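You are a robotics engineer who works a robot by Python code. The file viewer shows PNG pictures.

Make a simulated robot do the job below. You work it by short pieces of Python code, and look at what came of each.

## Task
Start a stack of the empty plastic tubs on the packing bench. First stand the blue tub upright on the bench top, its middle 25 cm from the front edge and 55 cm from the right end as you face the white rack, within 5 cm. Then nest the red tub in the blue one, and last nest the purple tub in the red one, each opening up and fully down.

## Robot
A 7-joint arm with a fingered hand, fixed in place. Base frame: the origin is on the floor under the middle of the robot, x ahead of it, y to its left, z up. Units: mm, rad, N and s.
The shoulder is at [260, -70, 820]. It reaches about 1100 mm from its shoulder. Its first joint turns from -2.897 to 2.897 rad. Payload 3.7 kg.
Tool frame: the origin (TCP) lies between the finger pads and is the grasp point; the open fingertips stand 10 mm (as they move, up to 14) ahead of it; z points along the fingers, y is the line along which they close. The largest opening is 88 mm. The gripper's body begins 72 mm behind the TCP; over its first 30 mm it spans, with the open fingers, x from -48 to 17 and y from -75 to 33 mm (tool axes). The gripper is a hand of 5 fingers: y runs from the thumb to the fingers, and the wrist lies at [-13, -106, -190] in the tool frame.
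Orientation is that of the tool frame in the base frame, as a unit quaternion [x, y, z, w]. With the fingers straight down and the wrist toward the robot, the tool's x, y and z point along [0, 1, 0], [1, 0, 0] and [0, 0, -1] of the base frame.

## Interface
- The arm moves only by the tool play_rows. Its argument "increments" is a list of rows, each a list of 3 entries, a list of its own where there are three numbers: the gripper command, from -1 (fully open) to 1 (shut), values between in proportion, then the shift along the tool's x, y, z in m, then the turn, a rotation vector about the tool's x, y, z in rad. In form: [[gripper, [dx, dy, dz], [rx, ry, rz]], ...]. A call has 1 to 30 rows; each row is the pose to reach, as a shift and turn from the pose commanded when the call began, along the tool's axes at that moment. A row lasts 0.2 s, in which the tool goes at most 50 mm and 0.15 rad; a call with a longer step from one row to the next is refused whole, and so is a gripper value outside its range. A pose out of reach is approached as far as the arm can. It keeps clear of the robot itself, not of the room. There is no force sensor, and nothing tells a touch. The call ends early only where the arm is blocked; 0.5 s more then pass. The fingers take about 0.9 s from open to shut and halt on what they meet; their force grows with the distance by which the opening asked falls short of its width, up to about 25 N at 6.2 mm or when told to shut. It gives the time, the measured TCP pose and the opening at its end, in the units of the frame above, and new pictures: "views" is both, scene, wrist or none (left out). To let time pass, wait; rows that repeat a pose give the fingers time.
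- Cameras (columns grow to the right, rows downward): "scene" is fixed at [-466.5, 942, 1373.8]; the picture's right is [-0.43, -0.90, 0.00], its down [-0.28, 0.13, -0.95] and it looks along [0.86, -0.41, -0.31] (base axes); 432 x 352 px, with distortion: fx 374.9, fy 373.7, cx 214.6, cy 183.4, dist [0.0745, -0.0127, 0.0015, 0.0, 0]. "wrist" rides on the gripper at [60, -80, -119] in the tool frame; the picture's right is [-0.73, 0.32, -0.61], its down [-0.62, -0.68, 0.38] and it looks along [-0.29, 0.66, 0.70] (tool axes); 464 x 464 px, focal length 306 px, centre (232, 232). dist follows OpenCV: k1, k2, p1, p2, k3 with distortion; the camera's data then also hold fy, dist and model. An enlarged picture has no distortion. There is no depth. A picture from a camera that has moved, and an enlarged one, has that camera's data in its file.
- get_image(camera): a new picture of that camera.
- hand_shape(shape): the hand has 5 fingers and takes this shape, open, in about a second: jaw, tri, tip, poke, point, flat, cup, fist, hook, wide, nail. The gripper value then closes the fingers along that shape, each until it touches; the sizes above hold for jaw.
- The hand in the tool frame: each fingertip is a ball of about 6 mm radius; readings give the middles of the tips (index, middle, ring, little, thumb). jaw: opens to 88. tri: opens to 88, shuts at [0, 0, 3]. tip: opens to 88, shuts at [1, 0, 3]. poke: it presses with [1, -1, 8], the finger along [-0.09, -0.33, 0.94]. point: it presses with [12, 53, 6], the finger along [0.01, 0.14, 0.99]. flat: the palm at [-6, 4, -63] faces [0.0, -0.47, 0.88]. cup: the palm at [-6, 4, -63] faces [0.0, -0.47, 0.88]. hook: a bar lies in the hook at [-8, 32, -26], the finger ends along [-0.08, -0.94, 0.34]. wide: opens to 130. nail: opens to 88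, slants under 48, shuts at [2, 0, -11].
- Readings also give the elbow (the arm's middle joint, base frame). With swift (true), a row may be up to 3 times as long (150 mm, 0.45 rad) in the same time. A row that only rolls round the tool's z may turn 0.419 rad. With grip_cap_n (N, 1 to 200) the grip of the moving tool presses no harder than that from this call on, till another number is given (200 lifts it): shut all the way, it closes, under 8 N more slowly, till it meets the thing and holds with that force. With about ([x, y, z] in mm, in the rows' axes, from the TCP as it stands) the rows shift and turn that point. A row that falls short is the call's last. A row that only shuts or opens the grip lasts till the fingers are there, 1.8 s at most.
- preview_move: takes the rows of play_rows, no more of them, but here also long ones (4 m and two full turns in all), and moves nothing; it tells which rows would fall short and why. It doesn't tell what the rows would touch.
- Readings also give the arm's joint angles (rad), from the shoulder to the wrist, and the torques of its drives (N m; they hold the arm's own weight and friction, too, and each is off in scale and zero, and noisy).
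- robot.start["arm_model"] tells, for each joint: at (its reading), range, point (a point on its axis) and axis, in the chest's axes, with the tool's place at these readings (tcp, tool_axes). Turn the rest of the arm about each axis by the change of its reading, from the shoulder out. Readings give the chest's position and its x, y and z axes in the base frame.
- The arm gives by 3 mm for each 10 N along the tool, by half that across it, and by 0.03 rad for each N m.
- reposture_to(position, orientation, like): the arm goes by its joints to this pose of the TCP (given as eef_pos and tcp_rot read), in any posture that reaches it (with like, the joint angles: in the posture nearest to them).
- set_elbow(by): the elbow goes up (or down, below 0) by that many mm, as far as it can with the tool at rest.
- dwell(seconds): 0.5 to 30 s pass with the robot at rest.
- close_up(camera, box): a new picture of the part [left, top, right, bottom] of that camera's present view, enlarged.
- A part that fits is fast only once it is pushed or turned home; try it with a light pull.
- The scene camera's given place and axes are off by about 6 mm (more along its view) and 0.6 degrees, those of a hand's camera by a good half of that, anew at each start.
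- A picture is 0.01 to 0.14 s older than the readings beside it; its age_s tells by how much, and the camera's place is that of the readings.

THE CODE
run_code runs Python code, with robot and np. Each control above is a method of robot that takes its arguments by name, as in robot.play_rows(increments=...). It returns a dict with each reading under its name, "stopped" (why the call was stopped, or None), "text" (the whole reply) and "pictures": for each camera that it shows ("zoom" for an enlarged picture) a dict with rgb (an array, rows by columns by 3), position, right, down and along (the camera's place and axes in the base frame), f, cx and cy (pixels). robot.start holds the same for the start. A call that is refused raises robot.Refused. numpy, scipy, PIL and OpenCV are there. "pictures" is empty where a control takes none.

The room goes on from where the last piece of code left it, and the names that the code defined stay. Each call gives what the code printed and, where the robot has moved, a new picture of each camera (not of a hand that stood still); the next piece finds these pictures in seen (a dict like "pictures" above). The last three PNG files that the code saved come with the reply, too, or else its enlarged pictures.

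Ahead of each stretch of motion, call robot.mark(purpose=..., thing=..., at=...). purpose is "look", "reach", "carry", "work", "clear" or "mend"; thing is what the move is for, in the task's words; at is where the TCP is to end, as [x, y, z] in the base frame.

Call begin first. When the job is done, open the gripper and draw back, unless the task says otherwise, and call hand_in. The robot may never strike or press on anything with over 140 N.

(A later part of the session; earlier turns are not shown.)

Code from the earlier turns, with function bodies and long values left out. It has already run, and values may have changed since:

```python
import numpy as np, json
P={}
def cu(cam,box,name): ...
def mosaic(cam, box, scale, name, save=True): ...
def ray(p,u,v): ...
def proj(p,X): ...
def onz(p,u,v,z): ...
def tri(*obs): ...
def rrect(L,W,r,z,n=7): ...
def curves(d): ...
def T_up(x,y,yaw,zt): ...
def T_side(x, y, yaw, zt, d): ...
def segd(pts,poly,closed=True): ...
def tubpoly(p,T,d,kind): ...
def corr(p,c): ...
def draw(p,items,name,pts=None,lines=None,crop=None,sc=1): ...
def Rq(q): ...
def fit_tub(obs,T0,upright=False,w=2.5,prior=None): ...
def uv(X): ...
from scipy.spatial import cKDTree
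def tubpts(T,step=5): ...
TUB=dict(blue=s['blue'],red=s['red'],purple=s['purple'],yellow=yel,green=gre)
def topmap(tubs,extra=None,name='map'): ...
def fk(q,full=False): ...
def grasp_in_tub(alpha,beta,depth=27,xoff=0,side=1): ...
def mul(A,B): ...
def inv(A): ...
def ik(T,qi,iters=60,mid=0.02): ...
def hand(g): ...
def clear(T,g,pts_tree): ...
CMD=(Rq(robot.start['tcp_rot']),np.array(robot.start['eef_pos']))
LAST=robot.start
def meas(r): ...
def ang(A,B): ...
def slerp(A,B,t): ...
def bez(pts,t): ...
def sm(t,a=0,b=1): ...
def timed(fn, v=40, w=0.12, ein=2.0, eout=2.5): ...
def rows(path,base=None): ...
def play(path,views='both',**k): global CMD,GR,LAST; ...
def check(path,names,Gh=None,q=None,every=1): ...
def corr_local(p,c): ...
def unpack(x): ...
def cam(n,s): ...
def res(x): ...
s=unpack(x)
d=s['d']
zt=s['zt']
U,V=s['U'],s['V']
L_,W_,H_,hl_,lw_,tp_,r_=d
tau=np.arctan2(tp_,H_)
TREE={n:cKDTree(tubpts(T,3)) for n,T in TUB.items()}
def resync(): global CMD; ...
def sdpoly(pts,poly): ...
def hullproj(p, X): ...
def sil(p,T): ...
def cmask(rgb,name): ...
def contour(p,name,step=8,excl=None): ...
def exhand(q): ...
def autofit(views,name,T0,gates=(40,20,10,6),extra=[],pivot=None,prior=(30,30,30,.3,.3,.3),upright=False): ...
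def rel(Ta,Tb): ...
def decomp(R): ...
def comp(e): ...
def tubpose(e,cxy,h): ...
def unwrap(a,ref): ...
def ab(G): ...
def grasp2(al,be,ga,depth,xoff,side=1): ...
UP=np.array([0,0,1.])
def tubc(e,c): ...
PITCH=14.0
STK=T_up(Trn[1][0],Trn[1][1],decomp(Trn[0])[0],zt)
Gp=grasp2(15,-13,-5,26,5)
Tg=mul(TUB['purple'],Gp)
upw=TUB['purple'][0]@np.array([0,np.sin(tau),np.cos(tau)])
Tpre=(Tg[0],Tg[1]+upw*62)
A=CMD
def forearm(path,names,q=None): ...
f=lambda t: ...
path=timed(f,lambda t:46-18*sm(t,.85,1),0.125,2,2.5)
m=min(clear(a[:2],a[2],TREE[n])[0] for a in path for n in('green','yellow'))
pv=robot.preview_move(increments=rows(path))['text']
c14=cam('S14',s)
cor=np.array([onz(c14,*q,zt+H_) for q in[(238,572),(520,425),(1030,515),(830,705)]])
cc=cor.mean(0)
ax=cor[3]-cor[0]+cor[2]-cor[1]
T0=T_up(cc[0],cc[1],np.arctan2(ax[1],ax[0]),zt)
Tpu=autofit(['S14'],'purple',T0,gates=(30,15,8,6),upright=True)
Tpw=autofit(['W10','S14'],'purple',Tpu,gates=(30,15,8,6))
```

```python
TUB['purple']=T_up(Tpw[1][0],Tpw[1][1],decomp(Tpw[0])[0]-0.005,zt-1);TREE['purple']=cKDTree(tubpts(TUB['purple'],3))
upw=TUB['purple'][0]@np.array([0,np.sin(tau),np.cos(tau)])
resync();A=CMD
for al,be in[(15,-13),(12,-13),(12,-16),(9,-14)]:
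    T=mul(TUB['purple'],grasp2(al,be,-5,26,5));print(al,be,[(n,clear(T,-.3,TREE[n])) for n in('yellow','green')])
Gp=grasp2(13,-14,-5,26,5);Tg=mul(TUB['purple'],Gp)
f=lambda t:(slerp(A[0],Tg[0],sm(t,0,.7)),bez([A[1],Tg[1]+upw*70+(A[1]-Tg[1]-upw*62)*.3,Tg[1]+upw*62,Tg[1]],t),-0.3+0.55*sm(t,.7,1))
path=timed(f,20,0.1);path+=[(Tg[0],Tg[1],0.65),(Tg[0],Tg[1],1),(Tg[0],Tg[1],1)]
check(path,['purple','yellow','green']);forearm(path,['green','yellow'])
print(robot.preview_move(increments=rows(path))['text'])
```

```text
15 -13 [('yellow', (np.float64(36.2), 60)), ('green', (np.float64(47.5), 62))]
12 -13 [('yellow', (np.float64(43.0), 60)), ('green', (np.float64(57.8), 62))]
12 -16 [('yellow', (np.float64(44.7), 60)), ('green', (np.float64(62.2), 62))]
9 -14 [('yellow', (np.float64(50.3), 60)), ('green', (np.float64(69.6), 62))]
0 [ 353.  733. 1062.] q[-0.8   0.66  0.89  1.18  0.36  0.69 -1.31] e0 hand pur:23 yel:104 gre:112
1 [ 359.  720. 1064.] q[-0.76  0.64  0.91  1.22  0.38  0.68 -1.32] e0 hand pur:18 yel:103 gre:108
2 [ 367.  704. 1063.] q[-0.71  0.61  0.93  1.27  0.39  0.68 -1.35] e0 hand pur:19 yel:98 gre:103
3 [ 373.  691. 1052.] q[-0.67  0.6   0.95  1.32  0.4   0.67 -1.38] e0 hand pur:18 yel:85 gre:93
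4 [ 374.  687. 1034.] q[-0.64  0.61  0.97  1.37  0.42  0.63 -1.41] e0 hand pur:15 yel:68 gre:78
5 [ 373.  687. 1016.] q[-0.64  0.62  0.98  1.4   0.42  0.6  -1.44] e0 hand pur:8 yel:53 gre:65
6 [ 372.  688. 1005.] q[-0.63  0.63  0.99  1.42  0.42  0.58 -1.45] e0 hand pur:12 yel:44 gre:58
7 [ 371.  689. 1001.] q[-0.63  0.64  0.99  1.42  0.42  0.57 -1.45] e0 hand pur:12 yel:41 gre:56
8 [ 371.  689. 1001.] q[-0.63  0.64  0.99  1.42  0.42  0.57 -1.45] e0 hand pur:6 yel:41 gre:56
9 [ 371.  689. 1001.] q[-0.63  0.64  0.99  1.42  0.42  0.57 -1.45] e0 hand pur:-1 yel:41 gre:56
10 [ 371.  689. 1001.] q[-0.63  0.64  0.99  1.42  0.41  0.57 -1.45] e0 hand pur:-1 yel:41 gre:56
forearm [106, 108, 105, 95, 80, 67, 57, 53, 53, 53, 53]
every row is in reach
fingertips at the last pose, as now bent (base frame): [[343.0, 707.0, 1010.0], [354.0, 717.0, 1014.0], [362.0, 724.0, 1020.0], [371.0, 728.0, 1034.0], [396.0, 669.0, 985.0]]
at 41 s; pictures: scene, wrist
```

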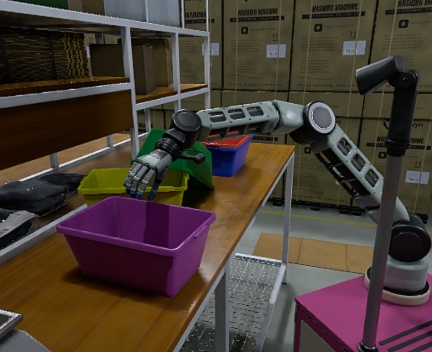

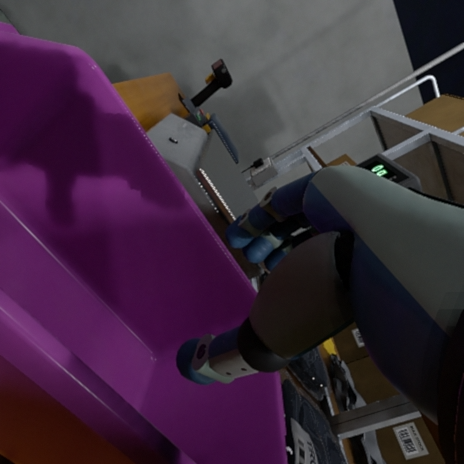

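```python
f=lambda t:(slerp(A[0],Tg[0],sm(t,0,.7)),bez([A[1],Tg[1]+upw*70+(A[1]-Tg[1]-upw*62)*.3,Tg[1]+upw*62,Tg[1]],t),-0.3+0.45*sm(t,.8,1))
path=timed(f,20,0.1)
robot.mark(purpose='reach',thing='purple tub',at=Tg[1].tolist());play(path,views='none')
mosaic('wrist',[0,0,464,464],2.5,'W11',False);mosaic('scene',[10,110,260,330],5,'S15',False)
Tq=autofit(['W11','S15'],'purple',TUB['purple'],gates=(30,15,8,6));print(rel(TUB['purple'],Tq))
G=mul(inv(Tq),meas(LAST));print(G[1],Gp[1],ab(G))
if np.linalg.norm(G[1]-Gp[1])<5:
    play([(Tg[0],Tg[1],0.6),(Tg[0],Tg[1],1),(Tg[0],Tg[1],1)])
    mosaic('wrist',[0,0,464,464],2.5,'W12',False);mosaic('scene',[10,110,260,330],5,'S16',False)
    Tp1=autofit(['W12','S16'],'purple',Tq,gates=(50,25,12,6));print(rel(Tq,Tp1));Gp1=mul(inv(Tp1),meas(LAST));print(Gp1[1],ab(Gp1))
```

```text
stopped None t 43.3 pos [ 372.8  687.8 1000.7] err [ 1.334 -1.147 -0.421] rot err [-0.005  0.001 -0.001] grip 33.8 
 q [-0.625, 0.637, 0.998, 1.426, 0.421, 0.574, -1.461] tq [-0.22, -23.98, 6.46, -9.2, 0.52, -0.26, 0.0] elbow [476.0, 134.4, 1178.3] 
 tips [[4.8, 22.0, 3.2], [-8.6, 24.3, 3.3], [-23.3, 25.9, -0.1], [-35.7, 27.2, -11.1], [-0.4, -19.6, 1.2]]
points [132, 175] median px 0.7357240555897409
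('shift', array([-0.562, -0.493, -0.635]), 'turn in tub axes deg', array([-0.136,  0.242,  0.159]))
[  4.78   92.773 113.276] [  5.707  91.151 112.823] ('beta,alpha,gamma', array([-13.732, -13.073,  -4.916]))
stopped None t 45.2 pos [ 372.3  688.3 1000.7] err [ 0.834 -0.647 -0.421] rot err [-0.005  0.001 -0.001] grip 10.1 
 q [-0.627, 0.637, 0.997, 1.424, 0.421, 0.574, -1.459] tq [0.5, -23.53, 6.14, -8.97, 0.4, -0.28, -0.03] elbow [476.0, 134.4, 1178.3] 
 tips [[4.8, 14.0, 4.5], [-9.1, 5.1, 4.3], [-22.0, 3.9, -0.5], [-36.1, 5.1, -10.1], [0.4, -14.4, 1.8]]
points [129, 176] median px 0.8897027244798609
('shift', array([ 3.589, -3.645,  0.168]), 'turn in tub axes deg', array([0.004, 0.105, 0.097]))
[  5.199  86.956 113.1  ] ('beta,alpha,gamma', array([-13.673, -13.05 ,  -4.8  ]))
at 45 s; pictures: scene, wrist, fS15.png, fW12.png, fS16.png
```

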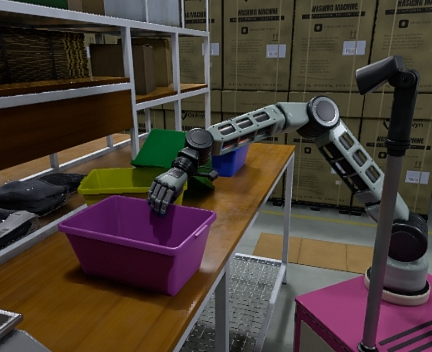

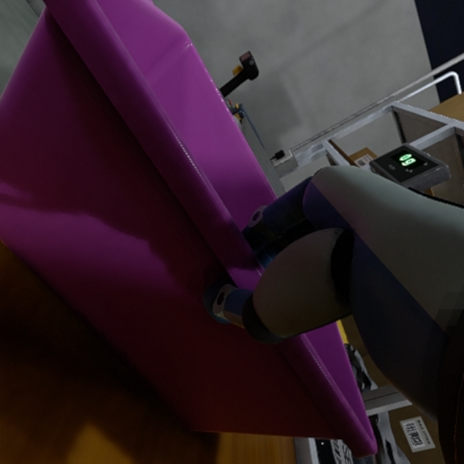

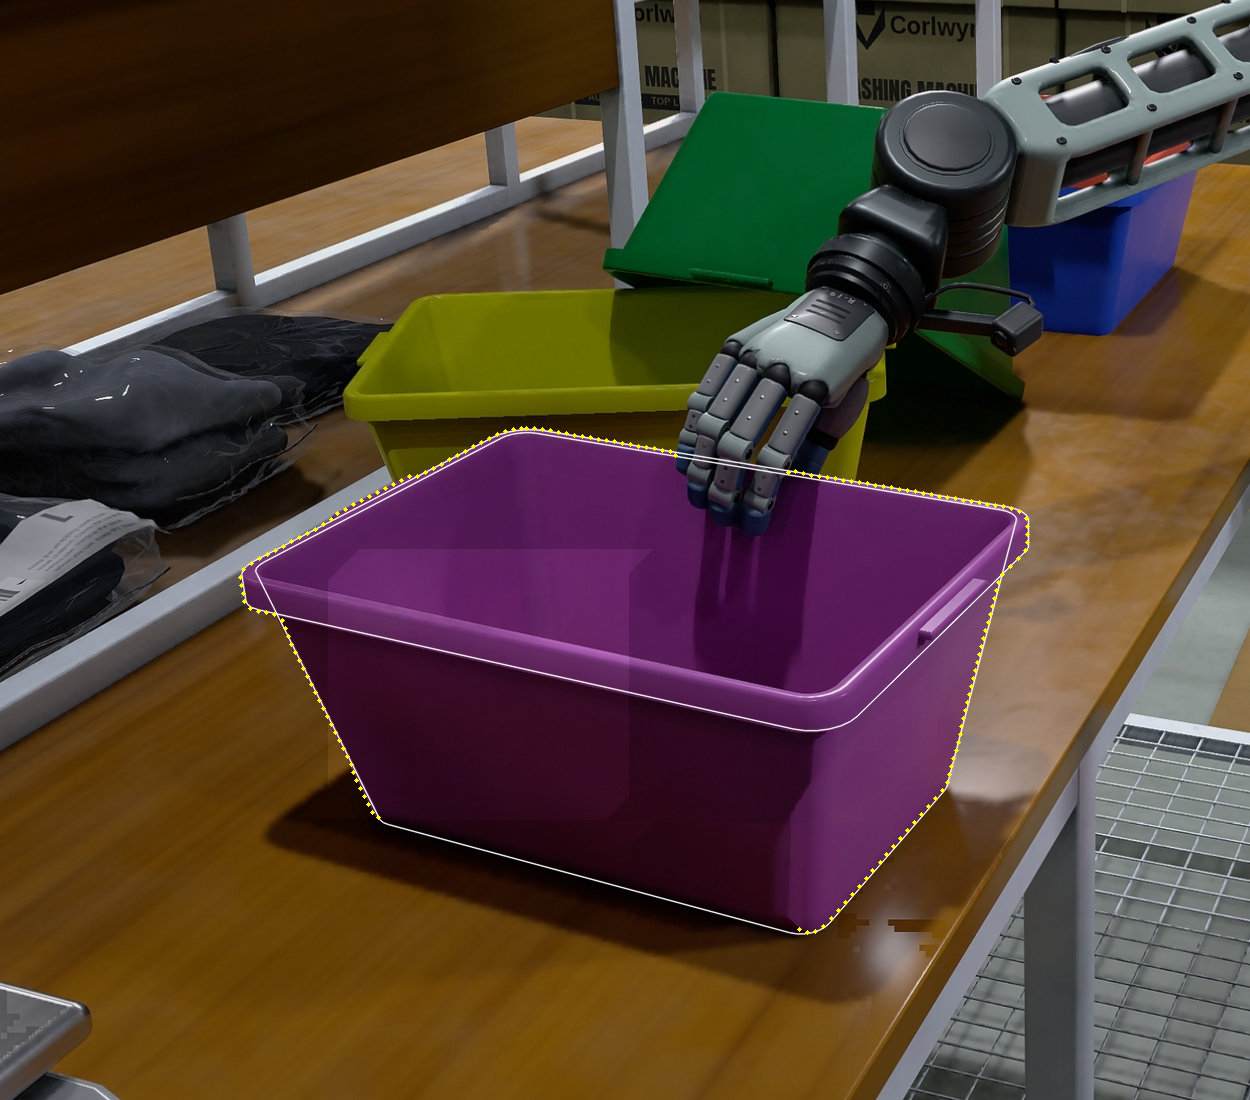

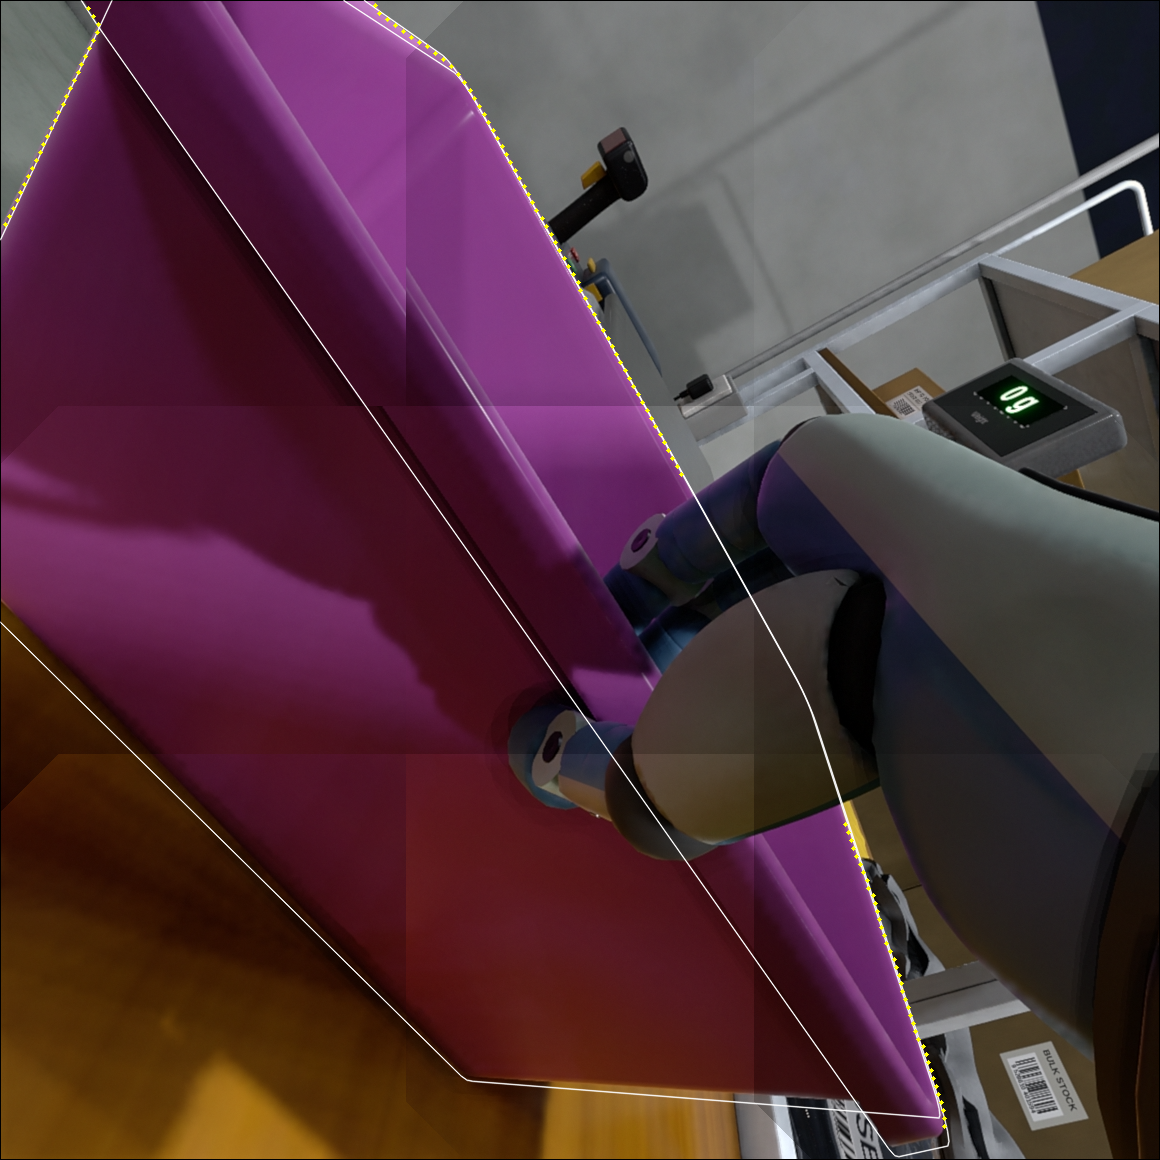

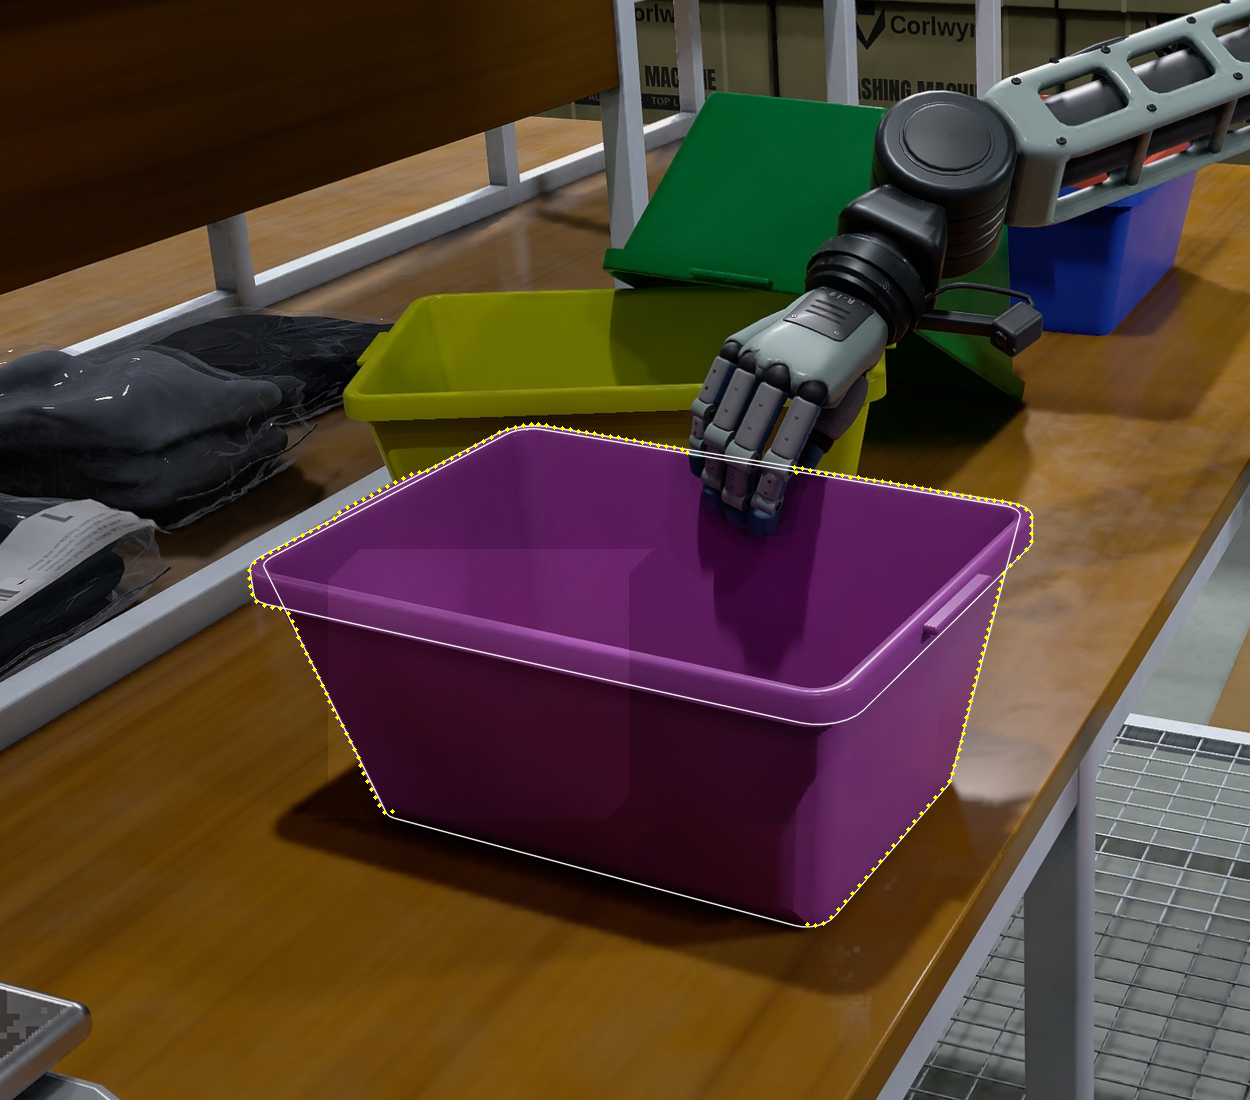

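```python
pv=robot.preview_move(increments=[[1,[0,0,0],[0,0,0]]]);print(pv['text']);print({k:v for k,v in pv.items() if k not in('pictures','text')})
gi=robot.get_image(camera='wrist');print({k:v for k,v in gi.items() if k!='pictures'})
import re
tp=np.array(eval(re.search(r'\[\[.*\]\]',pv['text']).group(0)));print((tp-CMD[1])@CMD[0])
mosaic('wrist',[170,180,320,360],6,'W13');mosaic('scene',[130,150,200,230],6,'S17',False);draw(P['S17'],[],'S17',sc=2)
```

```text
every row is in reach
fingertips at the last pose, as now bent (base frame): [[363.0, 689.0, 1001.0], [374.0, 698.0, 1003.0], [384.0, 706.0, 1008.0], [393.0, 711.0, 1022.0], [374.0, 685.0, 999.0]]
{'stopped': None, 'every row is in reach': '', 'fingertips at the last pose, as now bent (base frame)': [[363.0, 689.0, 1001.0], [374.0, 698.0, 1003.0], [384.0, 706.0, 1008.0], [393.0, 711.0, 1022.0], [374.0, 685.0, 999.0]]}
{'stopped': None, 'text': 'taken', 'taken': ''}
[[  5.956   5.959   0.847]
 [ -8.237   4.354   2.256]
 [-21.884   3.985   0.635]
 [-35.3     5.911 -10.242]
 [  1.385  -4.956  -0.138]]
at 45 s; pictures: scene, wrist, W13.png, S17.png
```

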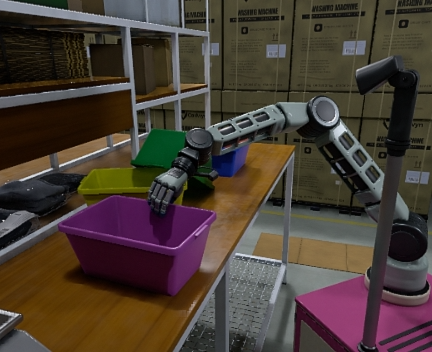

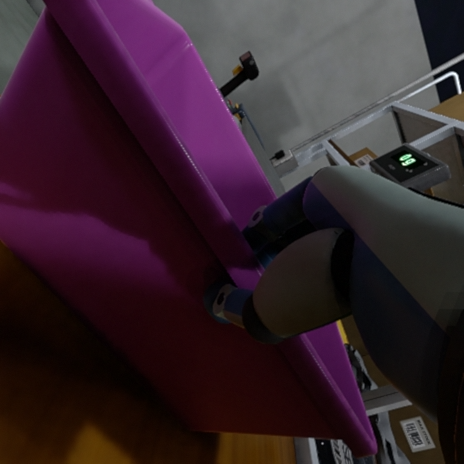

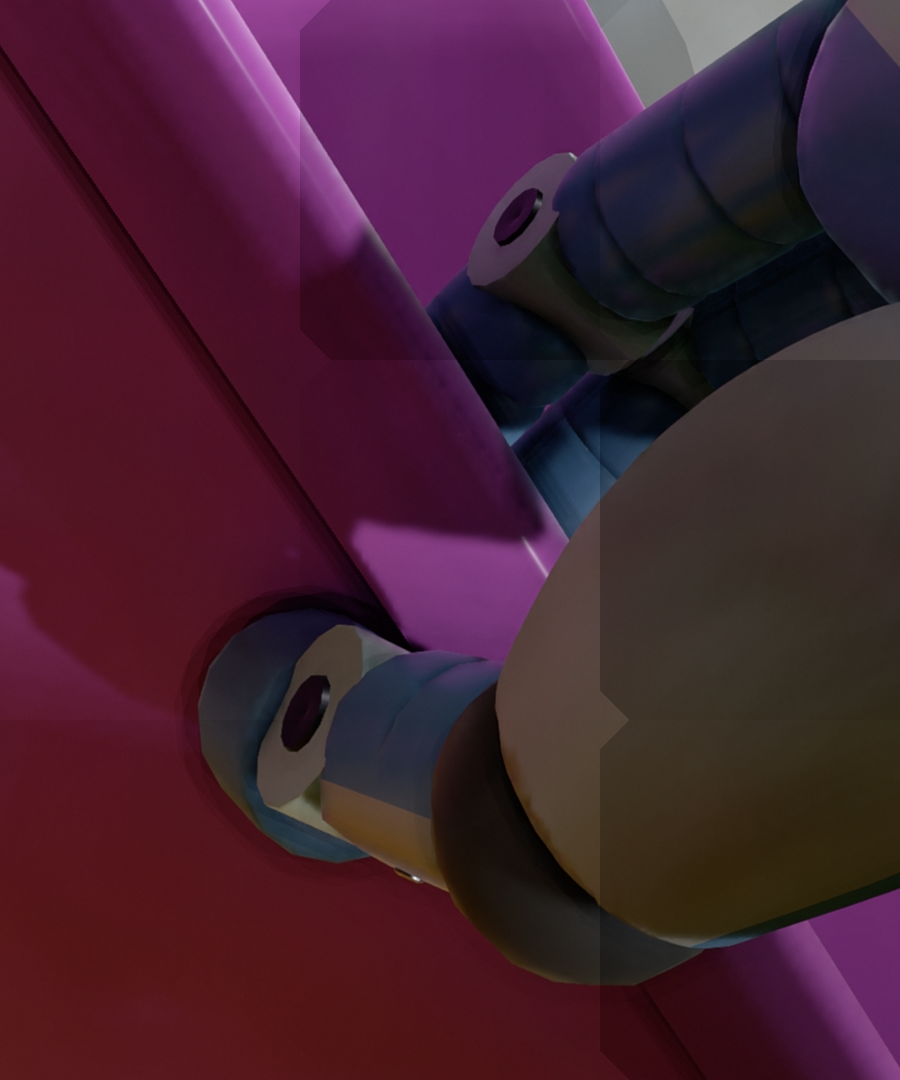

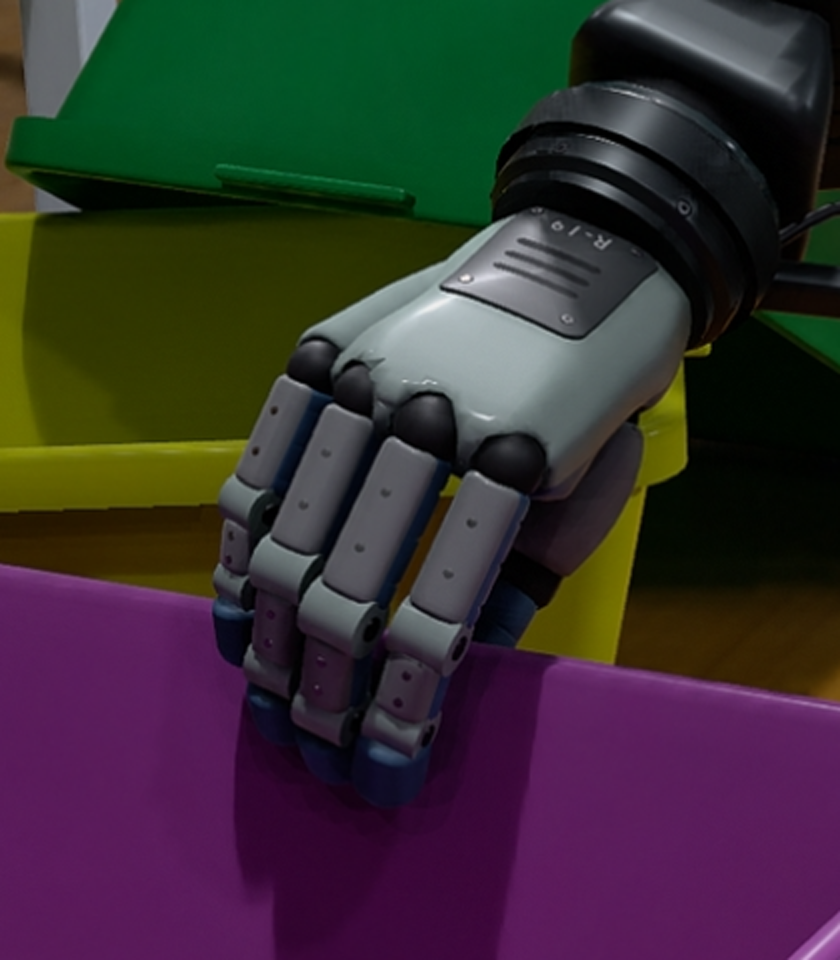

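```python
resync()
Gh=mul(inv(Tp1),CMD);Gh=(Gh[0],Gh[1]+[0,2,0]);Tp1b=mul(CMD,inv(Gh))
Gend=(grasp2(20,-13.5,-10,26,5)[0],Gh[1]+[0,0,0.5]);print(ab(Gend))
e0=decomp(Tp1b[0]);C0=Tp1b[1]+Tp1b[0]@[0,0,70]
e1=np.array([unwrap(decomp(STK[0])[0],e0[0]),0,0]);C1=STK[1]+[0,0,H_+PITCH+28+70]
print(np.degrees(e0),np.degrees(e1),uv(C0),uv(C1))
def fcar(t):
    k=sm(t,0.1,.85);kg=sm(t,0.02,.25)
    c=bez([C0,C0+UP*170-V*10,U*-120+V*600+UP*1190,U*300+V*580+UP*1230,C1-U*30-V*100+UP*30,C1],t)
    G=(slerp(Gh[0],Gend[0],kg),Gh[1]+(Gend[1]-Gh[1])*kg)
    R,p=mul(tubc(e0+(e1-e0)*k,c),G);return R,p,1
path=timed(fcar,36,0.1,3.5,3.5);print(len(path))
check(path,['yellow','green','red'],Gend)
print(robot.preview_move(increments=rows(path[:30]))['text'])
```

```text
('beta,alpha,gamma', array([-13.5, -20. , -10. ]))
[-138.752   -0.131    0.348] [-224.281    0.       0.   ] [[-310.941  761.648  957.836]] [[ 548.737  837.114 1136.993]]
31
0 [ 372.  688. 1006.] q[-0.63  0.63  0.99  1.42  0.42  0.58 -1.45] e0 hand yel:44 gre:58 red:398 | tub yel:40 gre:186 red:575 z-16 vmax935
1 [ 372.  686. 1021.] q[-0.63  0.62  0.99  1.4   0.42  0.61 -1.43] e0 hand yel:57 gre:69 red:401 | tub yel:39 gre:183 red:573 z-1 vmax934
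2 [ 372.  679. 1045.] q[-0.62  0.59  1.    1.38  0.42  0.64 -1.41] e0 hand yel:78 gre:87 red:402 | tub yel:45 gre:177 red:570 z24 vmax928
3 [ 374.  664. 1075.] q[-0.57  0.56  1.04  1.37  0.45  0.69 -1.43] e0 hand yel:98 gre:99 red:396 | tub yel:53 gre:168 red:562 z58 vmax916
4 [ 379.  641. 1101.] q[-0.49  0.53  1.1   1.39  0.49  0.72 -1.46] e0 hand yel:110 gre:106 red:385 | tub yel:50 gre:158 red:548 z90 vmax901
5 [ 384.  614. 1123.] q[-0.38  0.48  1.17  1.44  0.55  0.73 -1.5 ] e0 hand yel:121 gre:114 red:373 | tub yel:41 gre:145 red:528 z117 vmax887
6 [ 391.  585. 1141.] q[-0.25  0.42  1.25  1.5   0.62  0.73 -1.53] e0 hand yel:131 gre:132 red:362 | tub yel:25 gre:124 red:503 z137 vmax874
7 [ 399.  554. 1157.] q[-0.09  0.34  1.33  1.56  0.71  0.74 -1.56] e0 hand yel:144 gre:156 red:355 | tub yel:20 gre:97 red:474 z153 vmax865
8 [ 408.  523. 1170.] q[ 0.13  0.25  1.45  1.61  0.81  0.76 -1.59] e0 hand yel:160 gre:178 red:352 | tub yel:32 gre:65 red:443 z166 vmax858
9 [ 419.  491. 1181.] q[ 0.53  0.14  1.71  1.67  0.95  0.81 -1.63] e0 hand yel:179 gre:184 red:352 | tub yel:43 gre:39 red:411 z178 vmax852
10 [ 430.  460. 1191.] q[ 0.84  0.22  2.04  1.71  0.82  0.73 -1.51] e0 hand yel:200 gre:186 red:354 | tub yel:53 gre:36 red:379 z188 vmax847
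11 [ 443.  428. 1200.] q[ 0.97  0.3   2.2   1.76  0.66  0.66 -1.36] e0 hand yel:222 gre:187 red:359 | tub yel:62 gre:38 red:346 z196 vmax841
12 [ 458.  397. 1207.] q[ 1.09  0.36  2.32  1.79  0.53  0.62 -1.23] e0 hand yel:243 gre:191 red:365 | tub yel:69 gre:32 red:308 z204 vmax835
13 [ 474.  366. 1214.] q[ 1.21  0.4   2.41  1.82  0.42  0.6  -1.11] e0 hand yel:263 gre:201 red:372 | tub yel:76 gre:16 red:269 z210 vmax829
14 [ 492.  337. 1219.] q[ 1.31  0.44  2.48  1.84  0.33  0.59 -1.  ] e0 hand yel:282 gre:211 red:358 | tub yel:86 gre:11 red:233 z216 vmax824
15 [ 512.  308. 1223.] q[ 1.4   0.47  2.53  1.85  0.25  0.58 -0.91] e0 hand yel:300 gre:225 red:338 | tub yel:104 gre:20 red:199 z220 vmax819
16 [ 534.  280. 1227.] q[ 1.48  0.5   2.55  1.86  0.17  0.58 -0.83] e0 hand yel:316 gre:240 red:317 | tub yel:128 gre:36 red:169 z224 vmax815
17 [ 558.  255. 1229.] q[ 1.54  0.51  2.56  1.87  0.1   0.58 -0.76] e0 hand yel:329 gre:252 red:298 | tub yel:146 gre:59 red:141 z226 vmax811
18 [ 584.  231. 1230.] q[ 1.6   0.52  2.56  1.86  0.05  0.57 -0.7 ] e0 hand yel:342 gre:262 red:279 | tub yel:155 gre:77 red:112 z227 vmax808
19 [ 611.  210. 1230.] q[ 1.63  0.51  2.53  1.85 -0.    0.57 -0.65] e0 hand yel:355 gre:268 red:262 | tub yel:157 gre:86 red:86 z227 vmax806
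20 [ 641.  191. 1229.] q[ 1.66  0.5   2.49  1.84 -0.04  0.55 -0.62] e0 hand yel:368 gre:272 red:245 | tub yel:159 gre:86 red:76 z226 vmax807
21 [ 672.  174. 1227.] q[ 1.66  0.48  2.44  1.82 -0.07  0.54 -0.6 ] e0 hand yel:381 gre:274 red:229 | tub yel:169 gre:76 red:74 z224 vmax810
22 [ 704.  161. 1223.] q[ 1.64  0.46  2.36  1.79 -0.09  0.52 -0.59] e0 hand yel:394 gre:275 red:214 | tub yel:189 gre:70 red:71 z220 vmax816
23 [ 737.  149. 1219.] q[ 1.59  0.43  2.27  1.76 -0.09  0.5  -0.61] e0 hand yel:407 gre:275 red:200 | tub yel:214 gre:72 red:66 z216 vmax825
24 [ 771.  141. 1214.] q[ 1.51  0.4   2.14  1.72 -0.07  0.49 -0.64] e0 hand yel:420 gre:276 red:187 | tub yel:240 gre:81 red:61 z211 vmax838
25 [ 805.  134. 1208.] q[ 1.38  0.39  1.99  1.68 -0.05  0.48 -0.69] e0 hand yel:434 gre:278 red:173 | tub yel:266 gre:92 red:55 z205 vmax856
26 [ 839.  131. 1201.] q[ 1.22  0.4   1.81  1.62 -0.03  0.48 -0.74] e0 hand yel:446 gre:281 red:159 | tub yel:289 gre:106 red:48 z198 vmax878
27 [ 872.  133. 1193.] q[ 1.06  0.41  1.65  1.56 -0.03  0.48 -0.77] e0 hand yel:456 gre:284 red:145 | tub yel:310 gre:119 red:40 z190 vmax902
28 [ 896.  138. 1186.] q[ 0.94  0.43  1.54  1.51 -0.04  0.48 -0.77] e0 hand yel:461 gre:285 red:135 | tub yel:322 gre:128 red:35 z183 vmax923
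29 [ 910.  143. 1182.] q[ 0.87  0.44  1.48  1.48 -0.06  0.48 -0.77] e0 hand yel:460 gre:284 red:130 | tub yel:327 gre:132 red:36 z179 vmax936
30 [ 914.  145. 1181.] q[ 0.85  0.45  1.46  1.47 -0.06  0.48 -0.77] e0 hand yel:458 gre:284 red:129 | tub yel:328 gre:133 red:38 z178 vmax940
every row is in reach
fingertips at the last pose, as now bent (base frame): [[909.0, 152.0, 1183.0], [919.0, 143.0, 1186.0], [928.0, 134.0, 1192.0], [934.0, 126.0, 1205.0], [907.0, 141.0, 1180.0]]
at 45 s; pictures: scene, wrist
```

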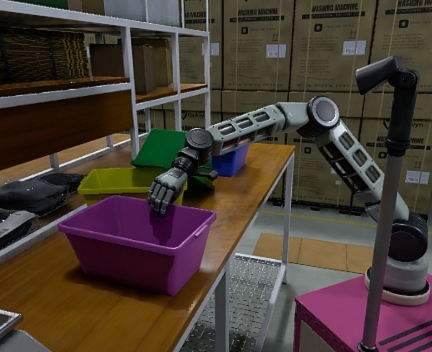

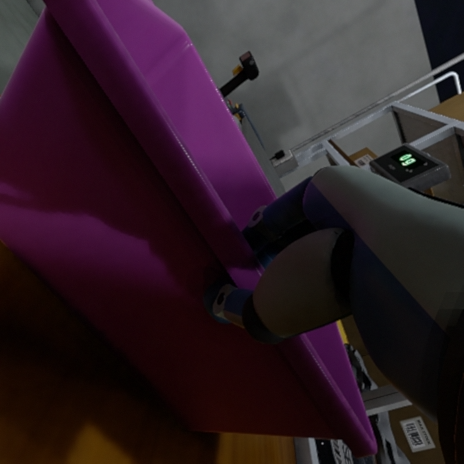

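```python
TP8=tubpts((np.eye(3),np.zeros(3)),12)
def mkf(par):
    z1,v2,z2,v3,z3,k0,k1,u2=par
    def fc(t):
        k=.6*sm(t,k0,k1)+.4*np.clip((t-k0)/(k1-k0),0,1);kg=sm(t,0.02,.25)
        c=bez([C0,C0+UP*z1-V*10,U*u2+V*v2+UP*z2,U*300+V*v3+UP*z3,C1-U*30-V*60+UP*40,C1],t)
        G=(slerp(Gh[0],Gend[0],kg),Gh[1]+(Gend[1]-Gh[1])*kg)
        R,p=mul(tubc(e0+(e1-e0)*k,c),G);return R,p,1
    return fc
def evalp(par):
    fc=mkf(par);q=np.array(LAST['joint angles']);cl=1e9;Ln=0;Q=[q];pp=CMD[1]
    for t in np.linspace(0,1,27)[1:]:
        R,p,_=fc(t);q,_,_=ik((R,p),q,4,0.002);Q.append(q);Ln+=np.linalg.norm(p-pp);pp=p
        T=mul((R,p),inv(Gend));X=TP8@T[0].T+T[1]
        if t>.1: cl=min(cl,*[TREE[n].query(X,distance_upper_bound=80)[0].min() for n in('yellow','green')])
    Q=np.array(Q);return cl,Ln,np.abs(np.diff(Q,axis=0)).sum(),np.abs(np.diff(Q,axis=0)).max(),Q[:,2].max()
rs=np.random.RandomState(0);RES=[]
for i in range(70):
    par=[rs.uniform(170,260),rs.uniform(560,760),rs.uniform(1200,1350),rs.uniform(560,780),rs.uniform(1200,1380),rs.uniform(.02,.3),rs.uniform(.7,.98),rs.uniform(-220,-80)]
    RES.append((evalp(par),par))
for e,p in sorted([r for r in RES if r[0][0]>33],key=lambda r:r[0][2]+r[0][1]/200)[:10]: print(np.round(e,2),np.round(p,2))
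```

```text
[ 44.89 986.28   6.24   0.16   1.12] [ 178.81  732.44 1345.94  771.38 1363.18    0.24    0.79 -208.65]
[ 45.43 990.02   6.27   0.14   1.16] [ 227.06  733.46 1341.03  725.17 1325.92    0.29    0.98 -156.74]
[  43.27 1009.05    6.53    0.16    1.12] [ 218.29  739.33 1348.55  607.72 1319.35    0.09    0.71 -113.83]
[  42.2  1016.37    6.56    0.18    1.16] [ 198.39  632.74 1285.53  656.49 1377.91    0.05    0.76 -197.42]
[ 37.38 999.11   6.67   0.17   1.14] [ 254.08  682.79 1280.34  689.78 1331.42    0.11    0.81 -190.62]
[ 35.01 968.19   7.02   0.17   1.2 ] [ 171.82  726.52 1316.72  751.4  1376.15    0.24    0.83 -110.73]
[  43.72 1014.98    7.06    0.18    1.12] [ 243.87  741.77 1322.33  595.07 1313.2     0.13    0.72 -160.64]
[ 33.69 994.34   7.4    0.2    1.2 ] [ 257.1   669.38 1241.22  690.29 1361.42    0.13    0.85 -181.97]
[  36.37 1005.85    7.35    0.22    1.22] [ 256.65  563.37 1304.47  739.01 1291.77    0.11    0.92 -206.39]
[ 38.53 995.12   7.76   0.22   1.23] [ 221.69  690.64 1297.82  654.91 1361.38    0.12    0.82  -95.13]
at 45 s; pictures: none, as the robot has not moved
```

```python
par=[215,725,1350,715,1345,0.2,0.85,-180];print(evalp(par));fcar=mkf(par)
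t1=0.085
pa=timed(lambda t:fcar(t*t1),24,0.1,3,2);pb=timed(lambda t:fcar(t1+t*(1-t1)),38,0.1,2.5,3.5);print(len(pa),len(pb))
check(pa+pb,['yellow','green','red'],Gend,every=2)
pv=robot.preview_move(increments=rows((pa+pb)[::-1][::2][::-1]))['text'];print(pv)
if pv.startswith('every row'):
    robot.mark(purpose='carry',thing='purple tub',at=(pb[-1][1]-UP*120).tolist());play(pa)
    mosaic('wrist',[0,0,464,464],2.5,'W14',False);mosaic('scene',[10,110,260,330],5,'S18',False)
    Tp=mul(meas(LAST),inv(Gend))
    Tp2=autofit(['W14','S18'],'purple',Tp,gates=(100,60,30,15,8,6),pivot=CMD[1],prior=(10,10,10,.3,.3,.3));print(rel(Tp,Tp2),np.degrees(decomp(Tp2[0])),tubpts(Tp2)[:,2].min()-zt)
    Gp2=mul(inv(Tp2),meas(LAST));print(Gp2[1],ab(Gp2))
```

```text
(np.float64(49.678430593036026), np.float64(998.7916396153666), np.float64(6.766454804018935), np.float64(0.16930284155213957), np.float64(1.1356706523994984))
7 27
0 [ 372.  688. 1004.] q[-0.63  0.64  0.99  1.42  0.42  0.58 -1.45] e0 hand yel:43 gre:57 red:398 | tub yel:40 gre:186 red:575 z-18 vmax936
2 [ 372.  686. 1030.] q[-0.64  0.61  0.98  1.38  0.41  0.62 -1.42] e0 hand yel:66 gre:76 red:404 | tub yel:41 gre:182 red:574 z8 vmax934
4 [ 374.  681. 1069.] q[-0.64  0.58  0.98  1.32  0.41  0.69 -1.38] e0 hand yel:100 gre:101 red:409 | tub yel:55 gre:178 red:572 z49 vmax930
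6 [ 376.  677. 1089.] q[-0.63  0.57  0.99  1.29  0.41  0.73 -1.38] e0 hand yel:111 gre:108 red:410 | tub yel:57 gre:178 red:570 z70 vmax928
8 [ 381.  669. 1117.] q[-0.61  0.56  1.01  1.25  0.42  0.78 -1.38] e0 hand yel:127 gre:115 red:409 | tub yel:59 gre:179 red:568 z103 vmax923
10 [ 403.  640. 1181.] q[-0.54  0.54  1.06  1.15  0.46  0.92 -1.39] e0 hand yel:164 gre:131 red:400 | tub yel:61 gre:168 red:554 z176 vmax913
12 [ 432.  594. 1234.] q[-0.41  0.45  1.1   1.15  0.51  0.98 -1.37] e0 hand yel:201 gre:171 red:392 | tub yel:96 gre:128 red:513 z230 vmax907
14 [ 466.  538. 1273.] q[-0.21  0.33  1.13  1.2   0.61  1.   -1.34] e0 hand yel:240 gre:197 red:388 | tub yel:134 gre:108 red:445 z269 vmax909
16 [ 505.  478. 1299.] q[ 0.05  0.18  1.15  1.26  0.75  1.03 -1.35] e0 hand yel:275 gre:191 red:388 | tub yel:160 gre:58 red:371 z295 vmax912
18 [ 547.  417. 1314.] q[ 0.32  0.01  1.1   1.32  0.96  1.11 -1.4 ] e0 hand yel:305 gre:200 red:392 | tub yel:176 gre:56 red:297 z311 vmax913
20 [ 593.  357. 1319.] q[ 0.45 -0.12  0.95  1.38  1.09  1.18 -1.43] e0 hand yel:328 gre:222 red:358 | tub yel:181 gre:61 red:228 z316 vmax910
22 [ 643.  301. 1314.] q[ 0.52 -0.17  0.84  1.43  1.11  1.15 -1.42] e0 hand yel:348 gre:249 red:313 | tub yel:183 gre:69 red:174 z311 vmax906
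24 [ 697.  250. 1300.] q[ 0.57 -0.17  0.79  1.48  1.08  1.06 -1.4 ] e0 hand yel:371 gre:269 red:272 | tub yel:177 gre:73 red:147 z297 vmax898
26 [ 754.  206. 1276.] q[ 0.62 -0.13  0.8   1.51  1.01  0.92 -1.37] e0 hand yel:396 gre:279 red:234 | tub yel:200 gre:93 red:124 z273 vmax892
28 [ 814.  171. 1244.] q[ 0.65 -0.04  0.85  1.53  0.9   0.75 -1.33] e0 hand yel:423 gre:279 red:198 | tub yel:254 gre:108 red:92 z241 vmax893
30 [ 874.  147. 1207.] q[ 0.62  0.11  0.88  1.51  0.78  0.63 -1.32] e0 hand yel:451 gre:283 red:158 | tub yel:304 gre:119 red:55 z204 vmax913
32 [ 909.  144. 1183.] q[ 0.56  0.2   0.87  1.48  0.7   0.57 -1.31] e0 hand yel:459 gre:284 red:132 | tub yel:326 gre:131 red:38 z181 vmax936
33 [ 914.  145. 1181.] q[ 0.55  0.22  0.87  1.47  0.69  0.57 -1.3 ] e0 hand yel:458 gre:284 red:129 | tub yel:328 gre:133 red:38 z178 vmax940
every row is in reach
fingertips at the last pose, as now bent (base frame): [[913.0, 154.0, 1182.0], [924.0, 146.0, 1185.0], [933.0, 136.0, 1191.0], [938.0, 128.0, 1204.0], [911.0, 143.0, 1179.0]]
stopped None t 47.1 pos [ 375.6  676.5 1089.1] err [-0.496 -0.608  0.505] rot err [0.    0.003 0.   ] grip 4.2 
 q [-0.641, 0.564, 0.972, 1.288, 0.431, 0.737, -1.384] tq [0.0, -24.11, 6.58, -10.52, 1.05, -0.67, -0.01] elbow [455.3, 120.0, 1200.0] 
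 tips [[6.3, 7.3, 1.9], [-9.7, 2.6, 3.4], [-21.1, 2.0, -0.8], [-35.6, 4.1, -10.8], [1.9, -3.0, 0.2]]
points [170, 169] median px 0.8134288602049713
('shift', array([ 6.465,  0.992, -9.542]), 'turn in tub axes deg', array([ 6.261,  1.401, -5.298])) [-148.914   10.878    0.505] 56.62756153947373
[  1.776  92.587 113.534] ('beta,alpha,gamma', array([ -9.55 , -27.123, -13.91 ]))
at 47 s; pictures: scene, wrist, fW14.png, fS18.png
```

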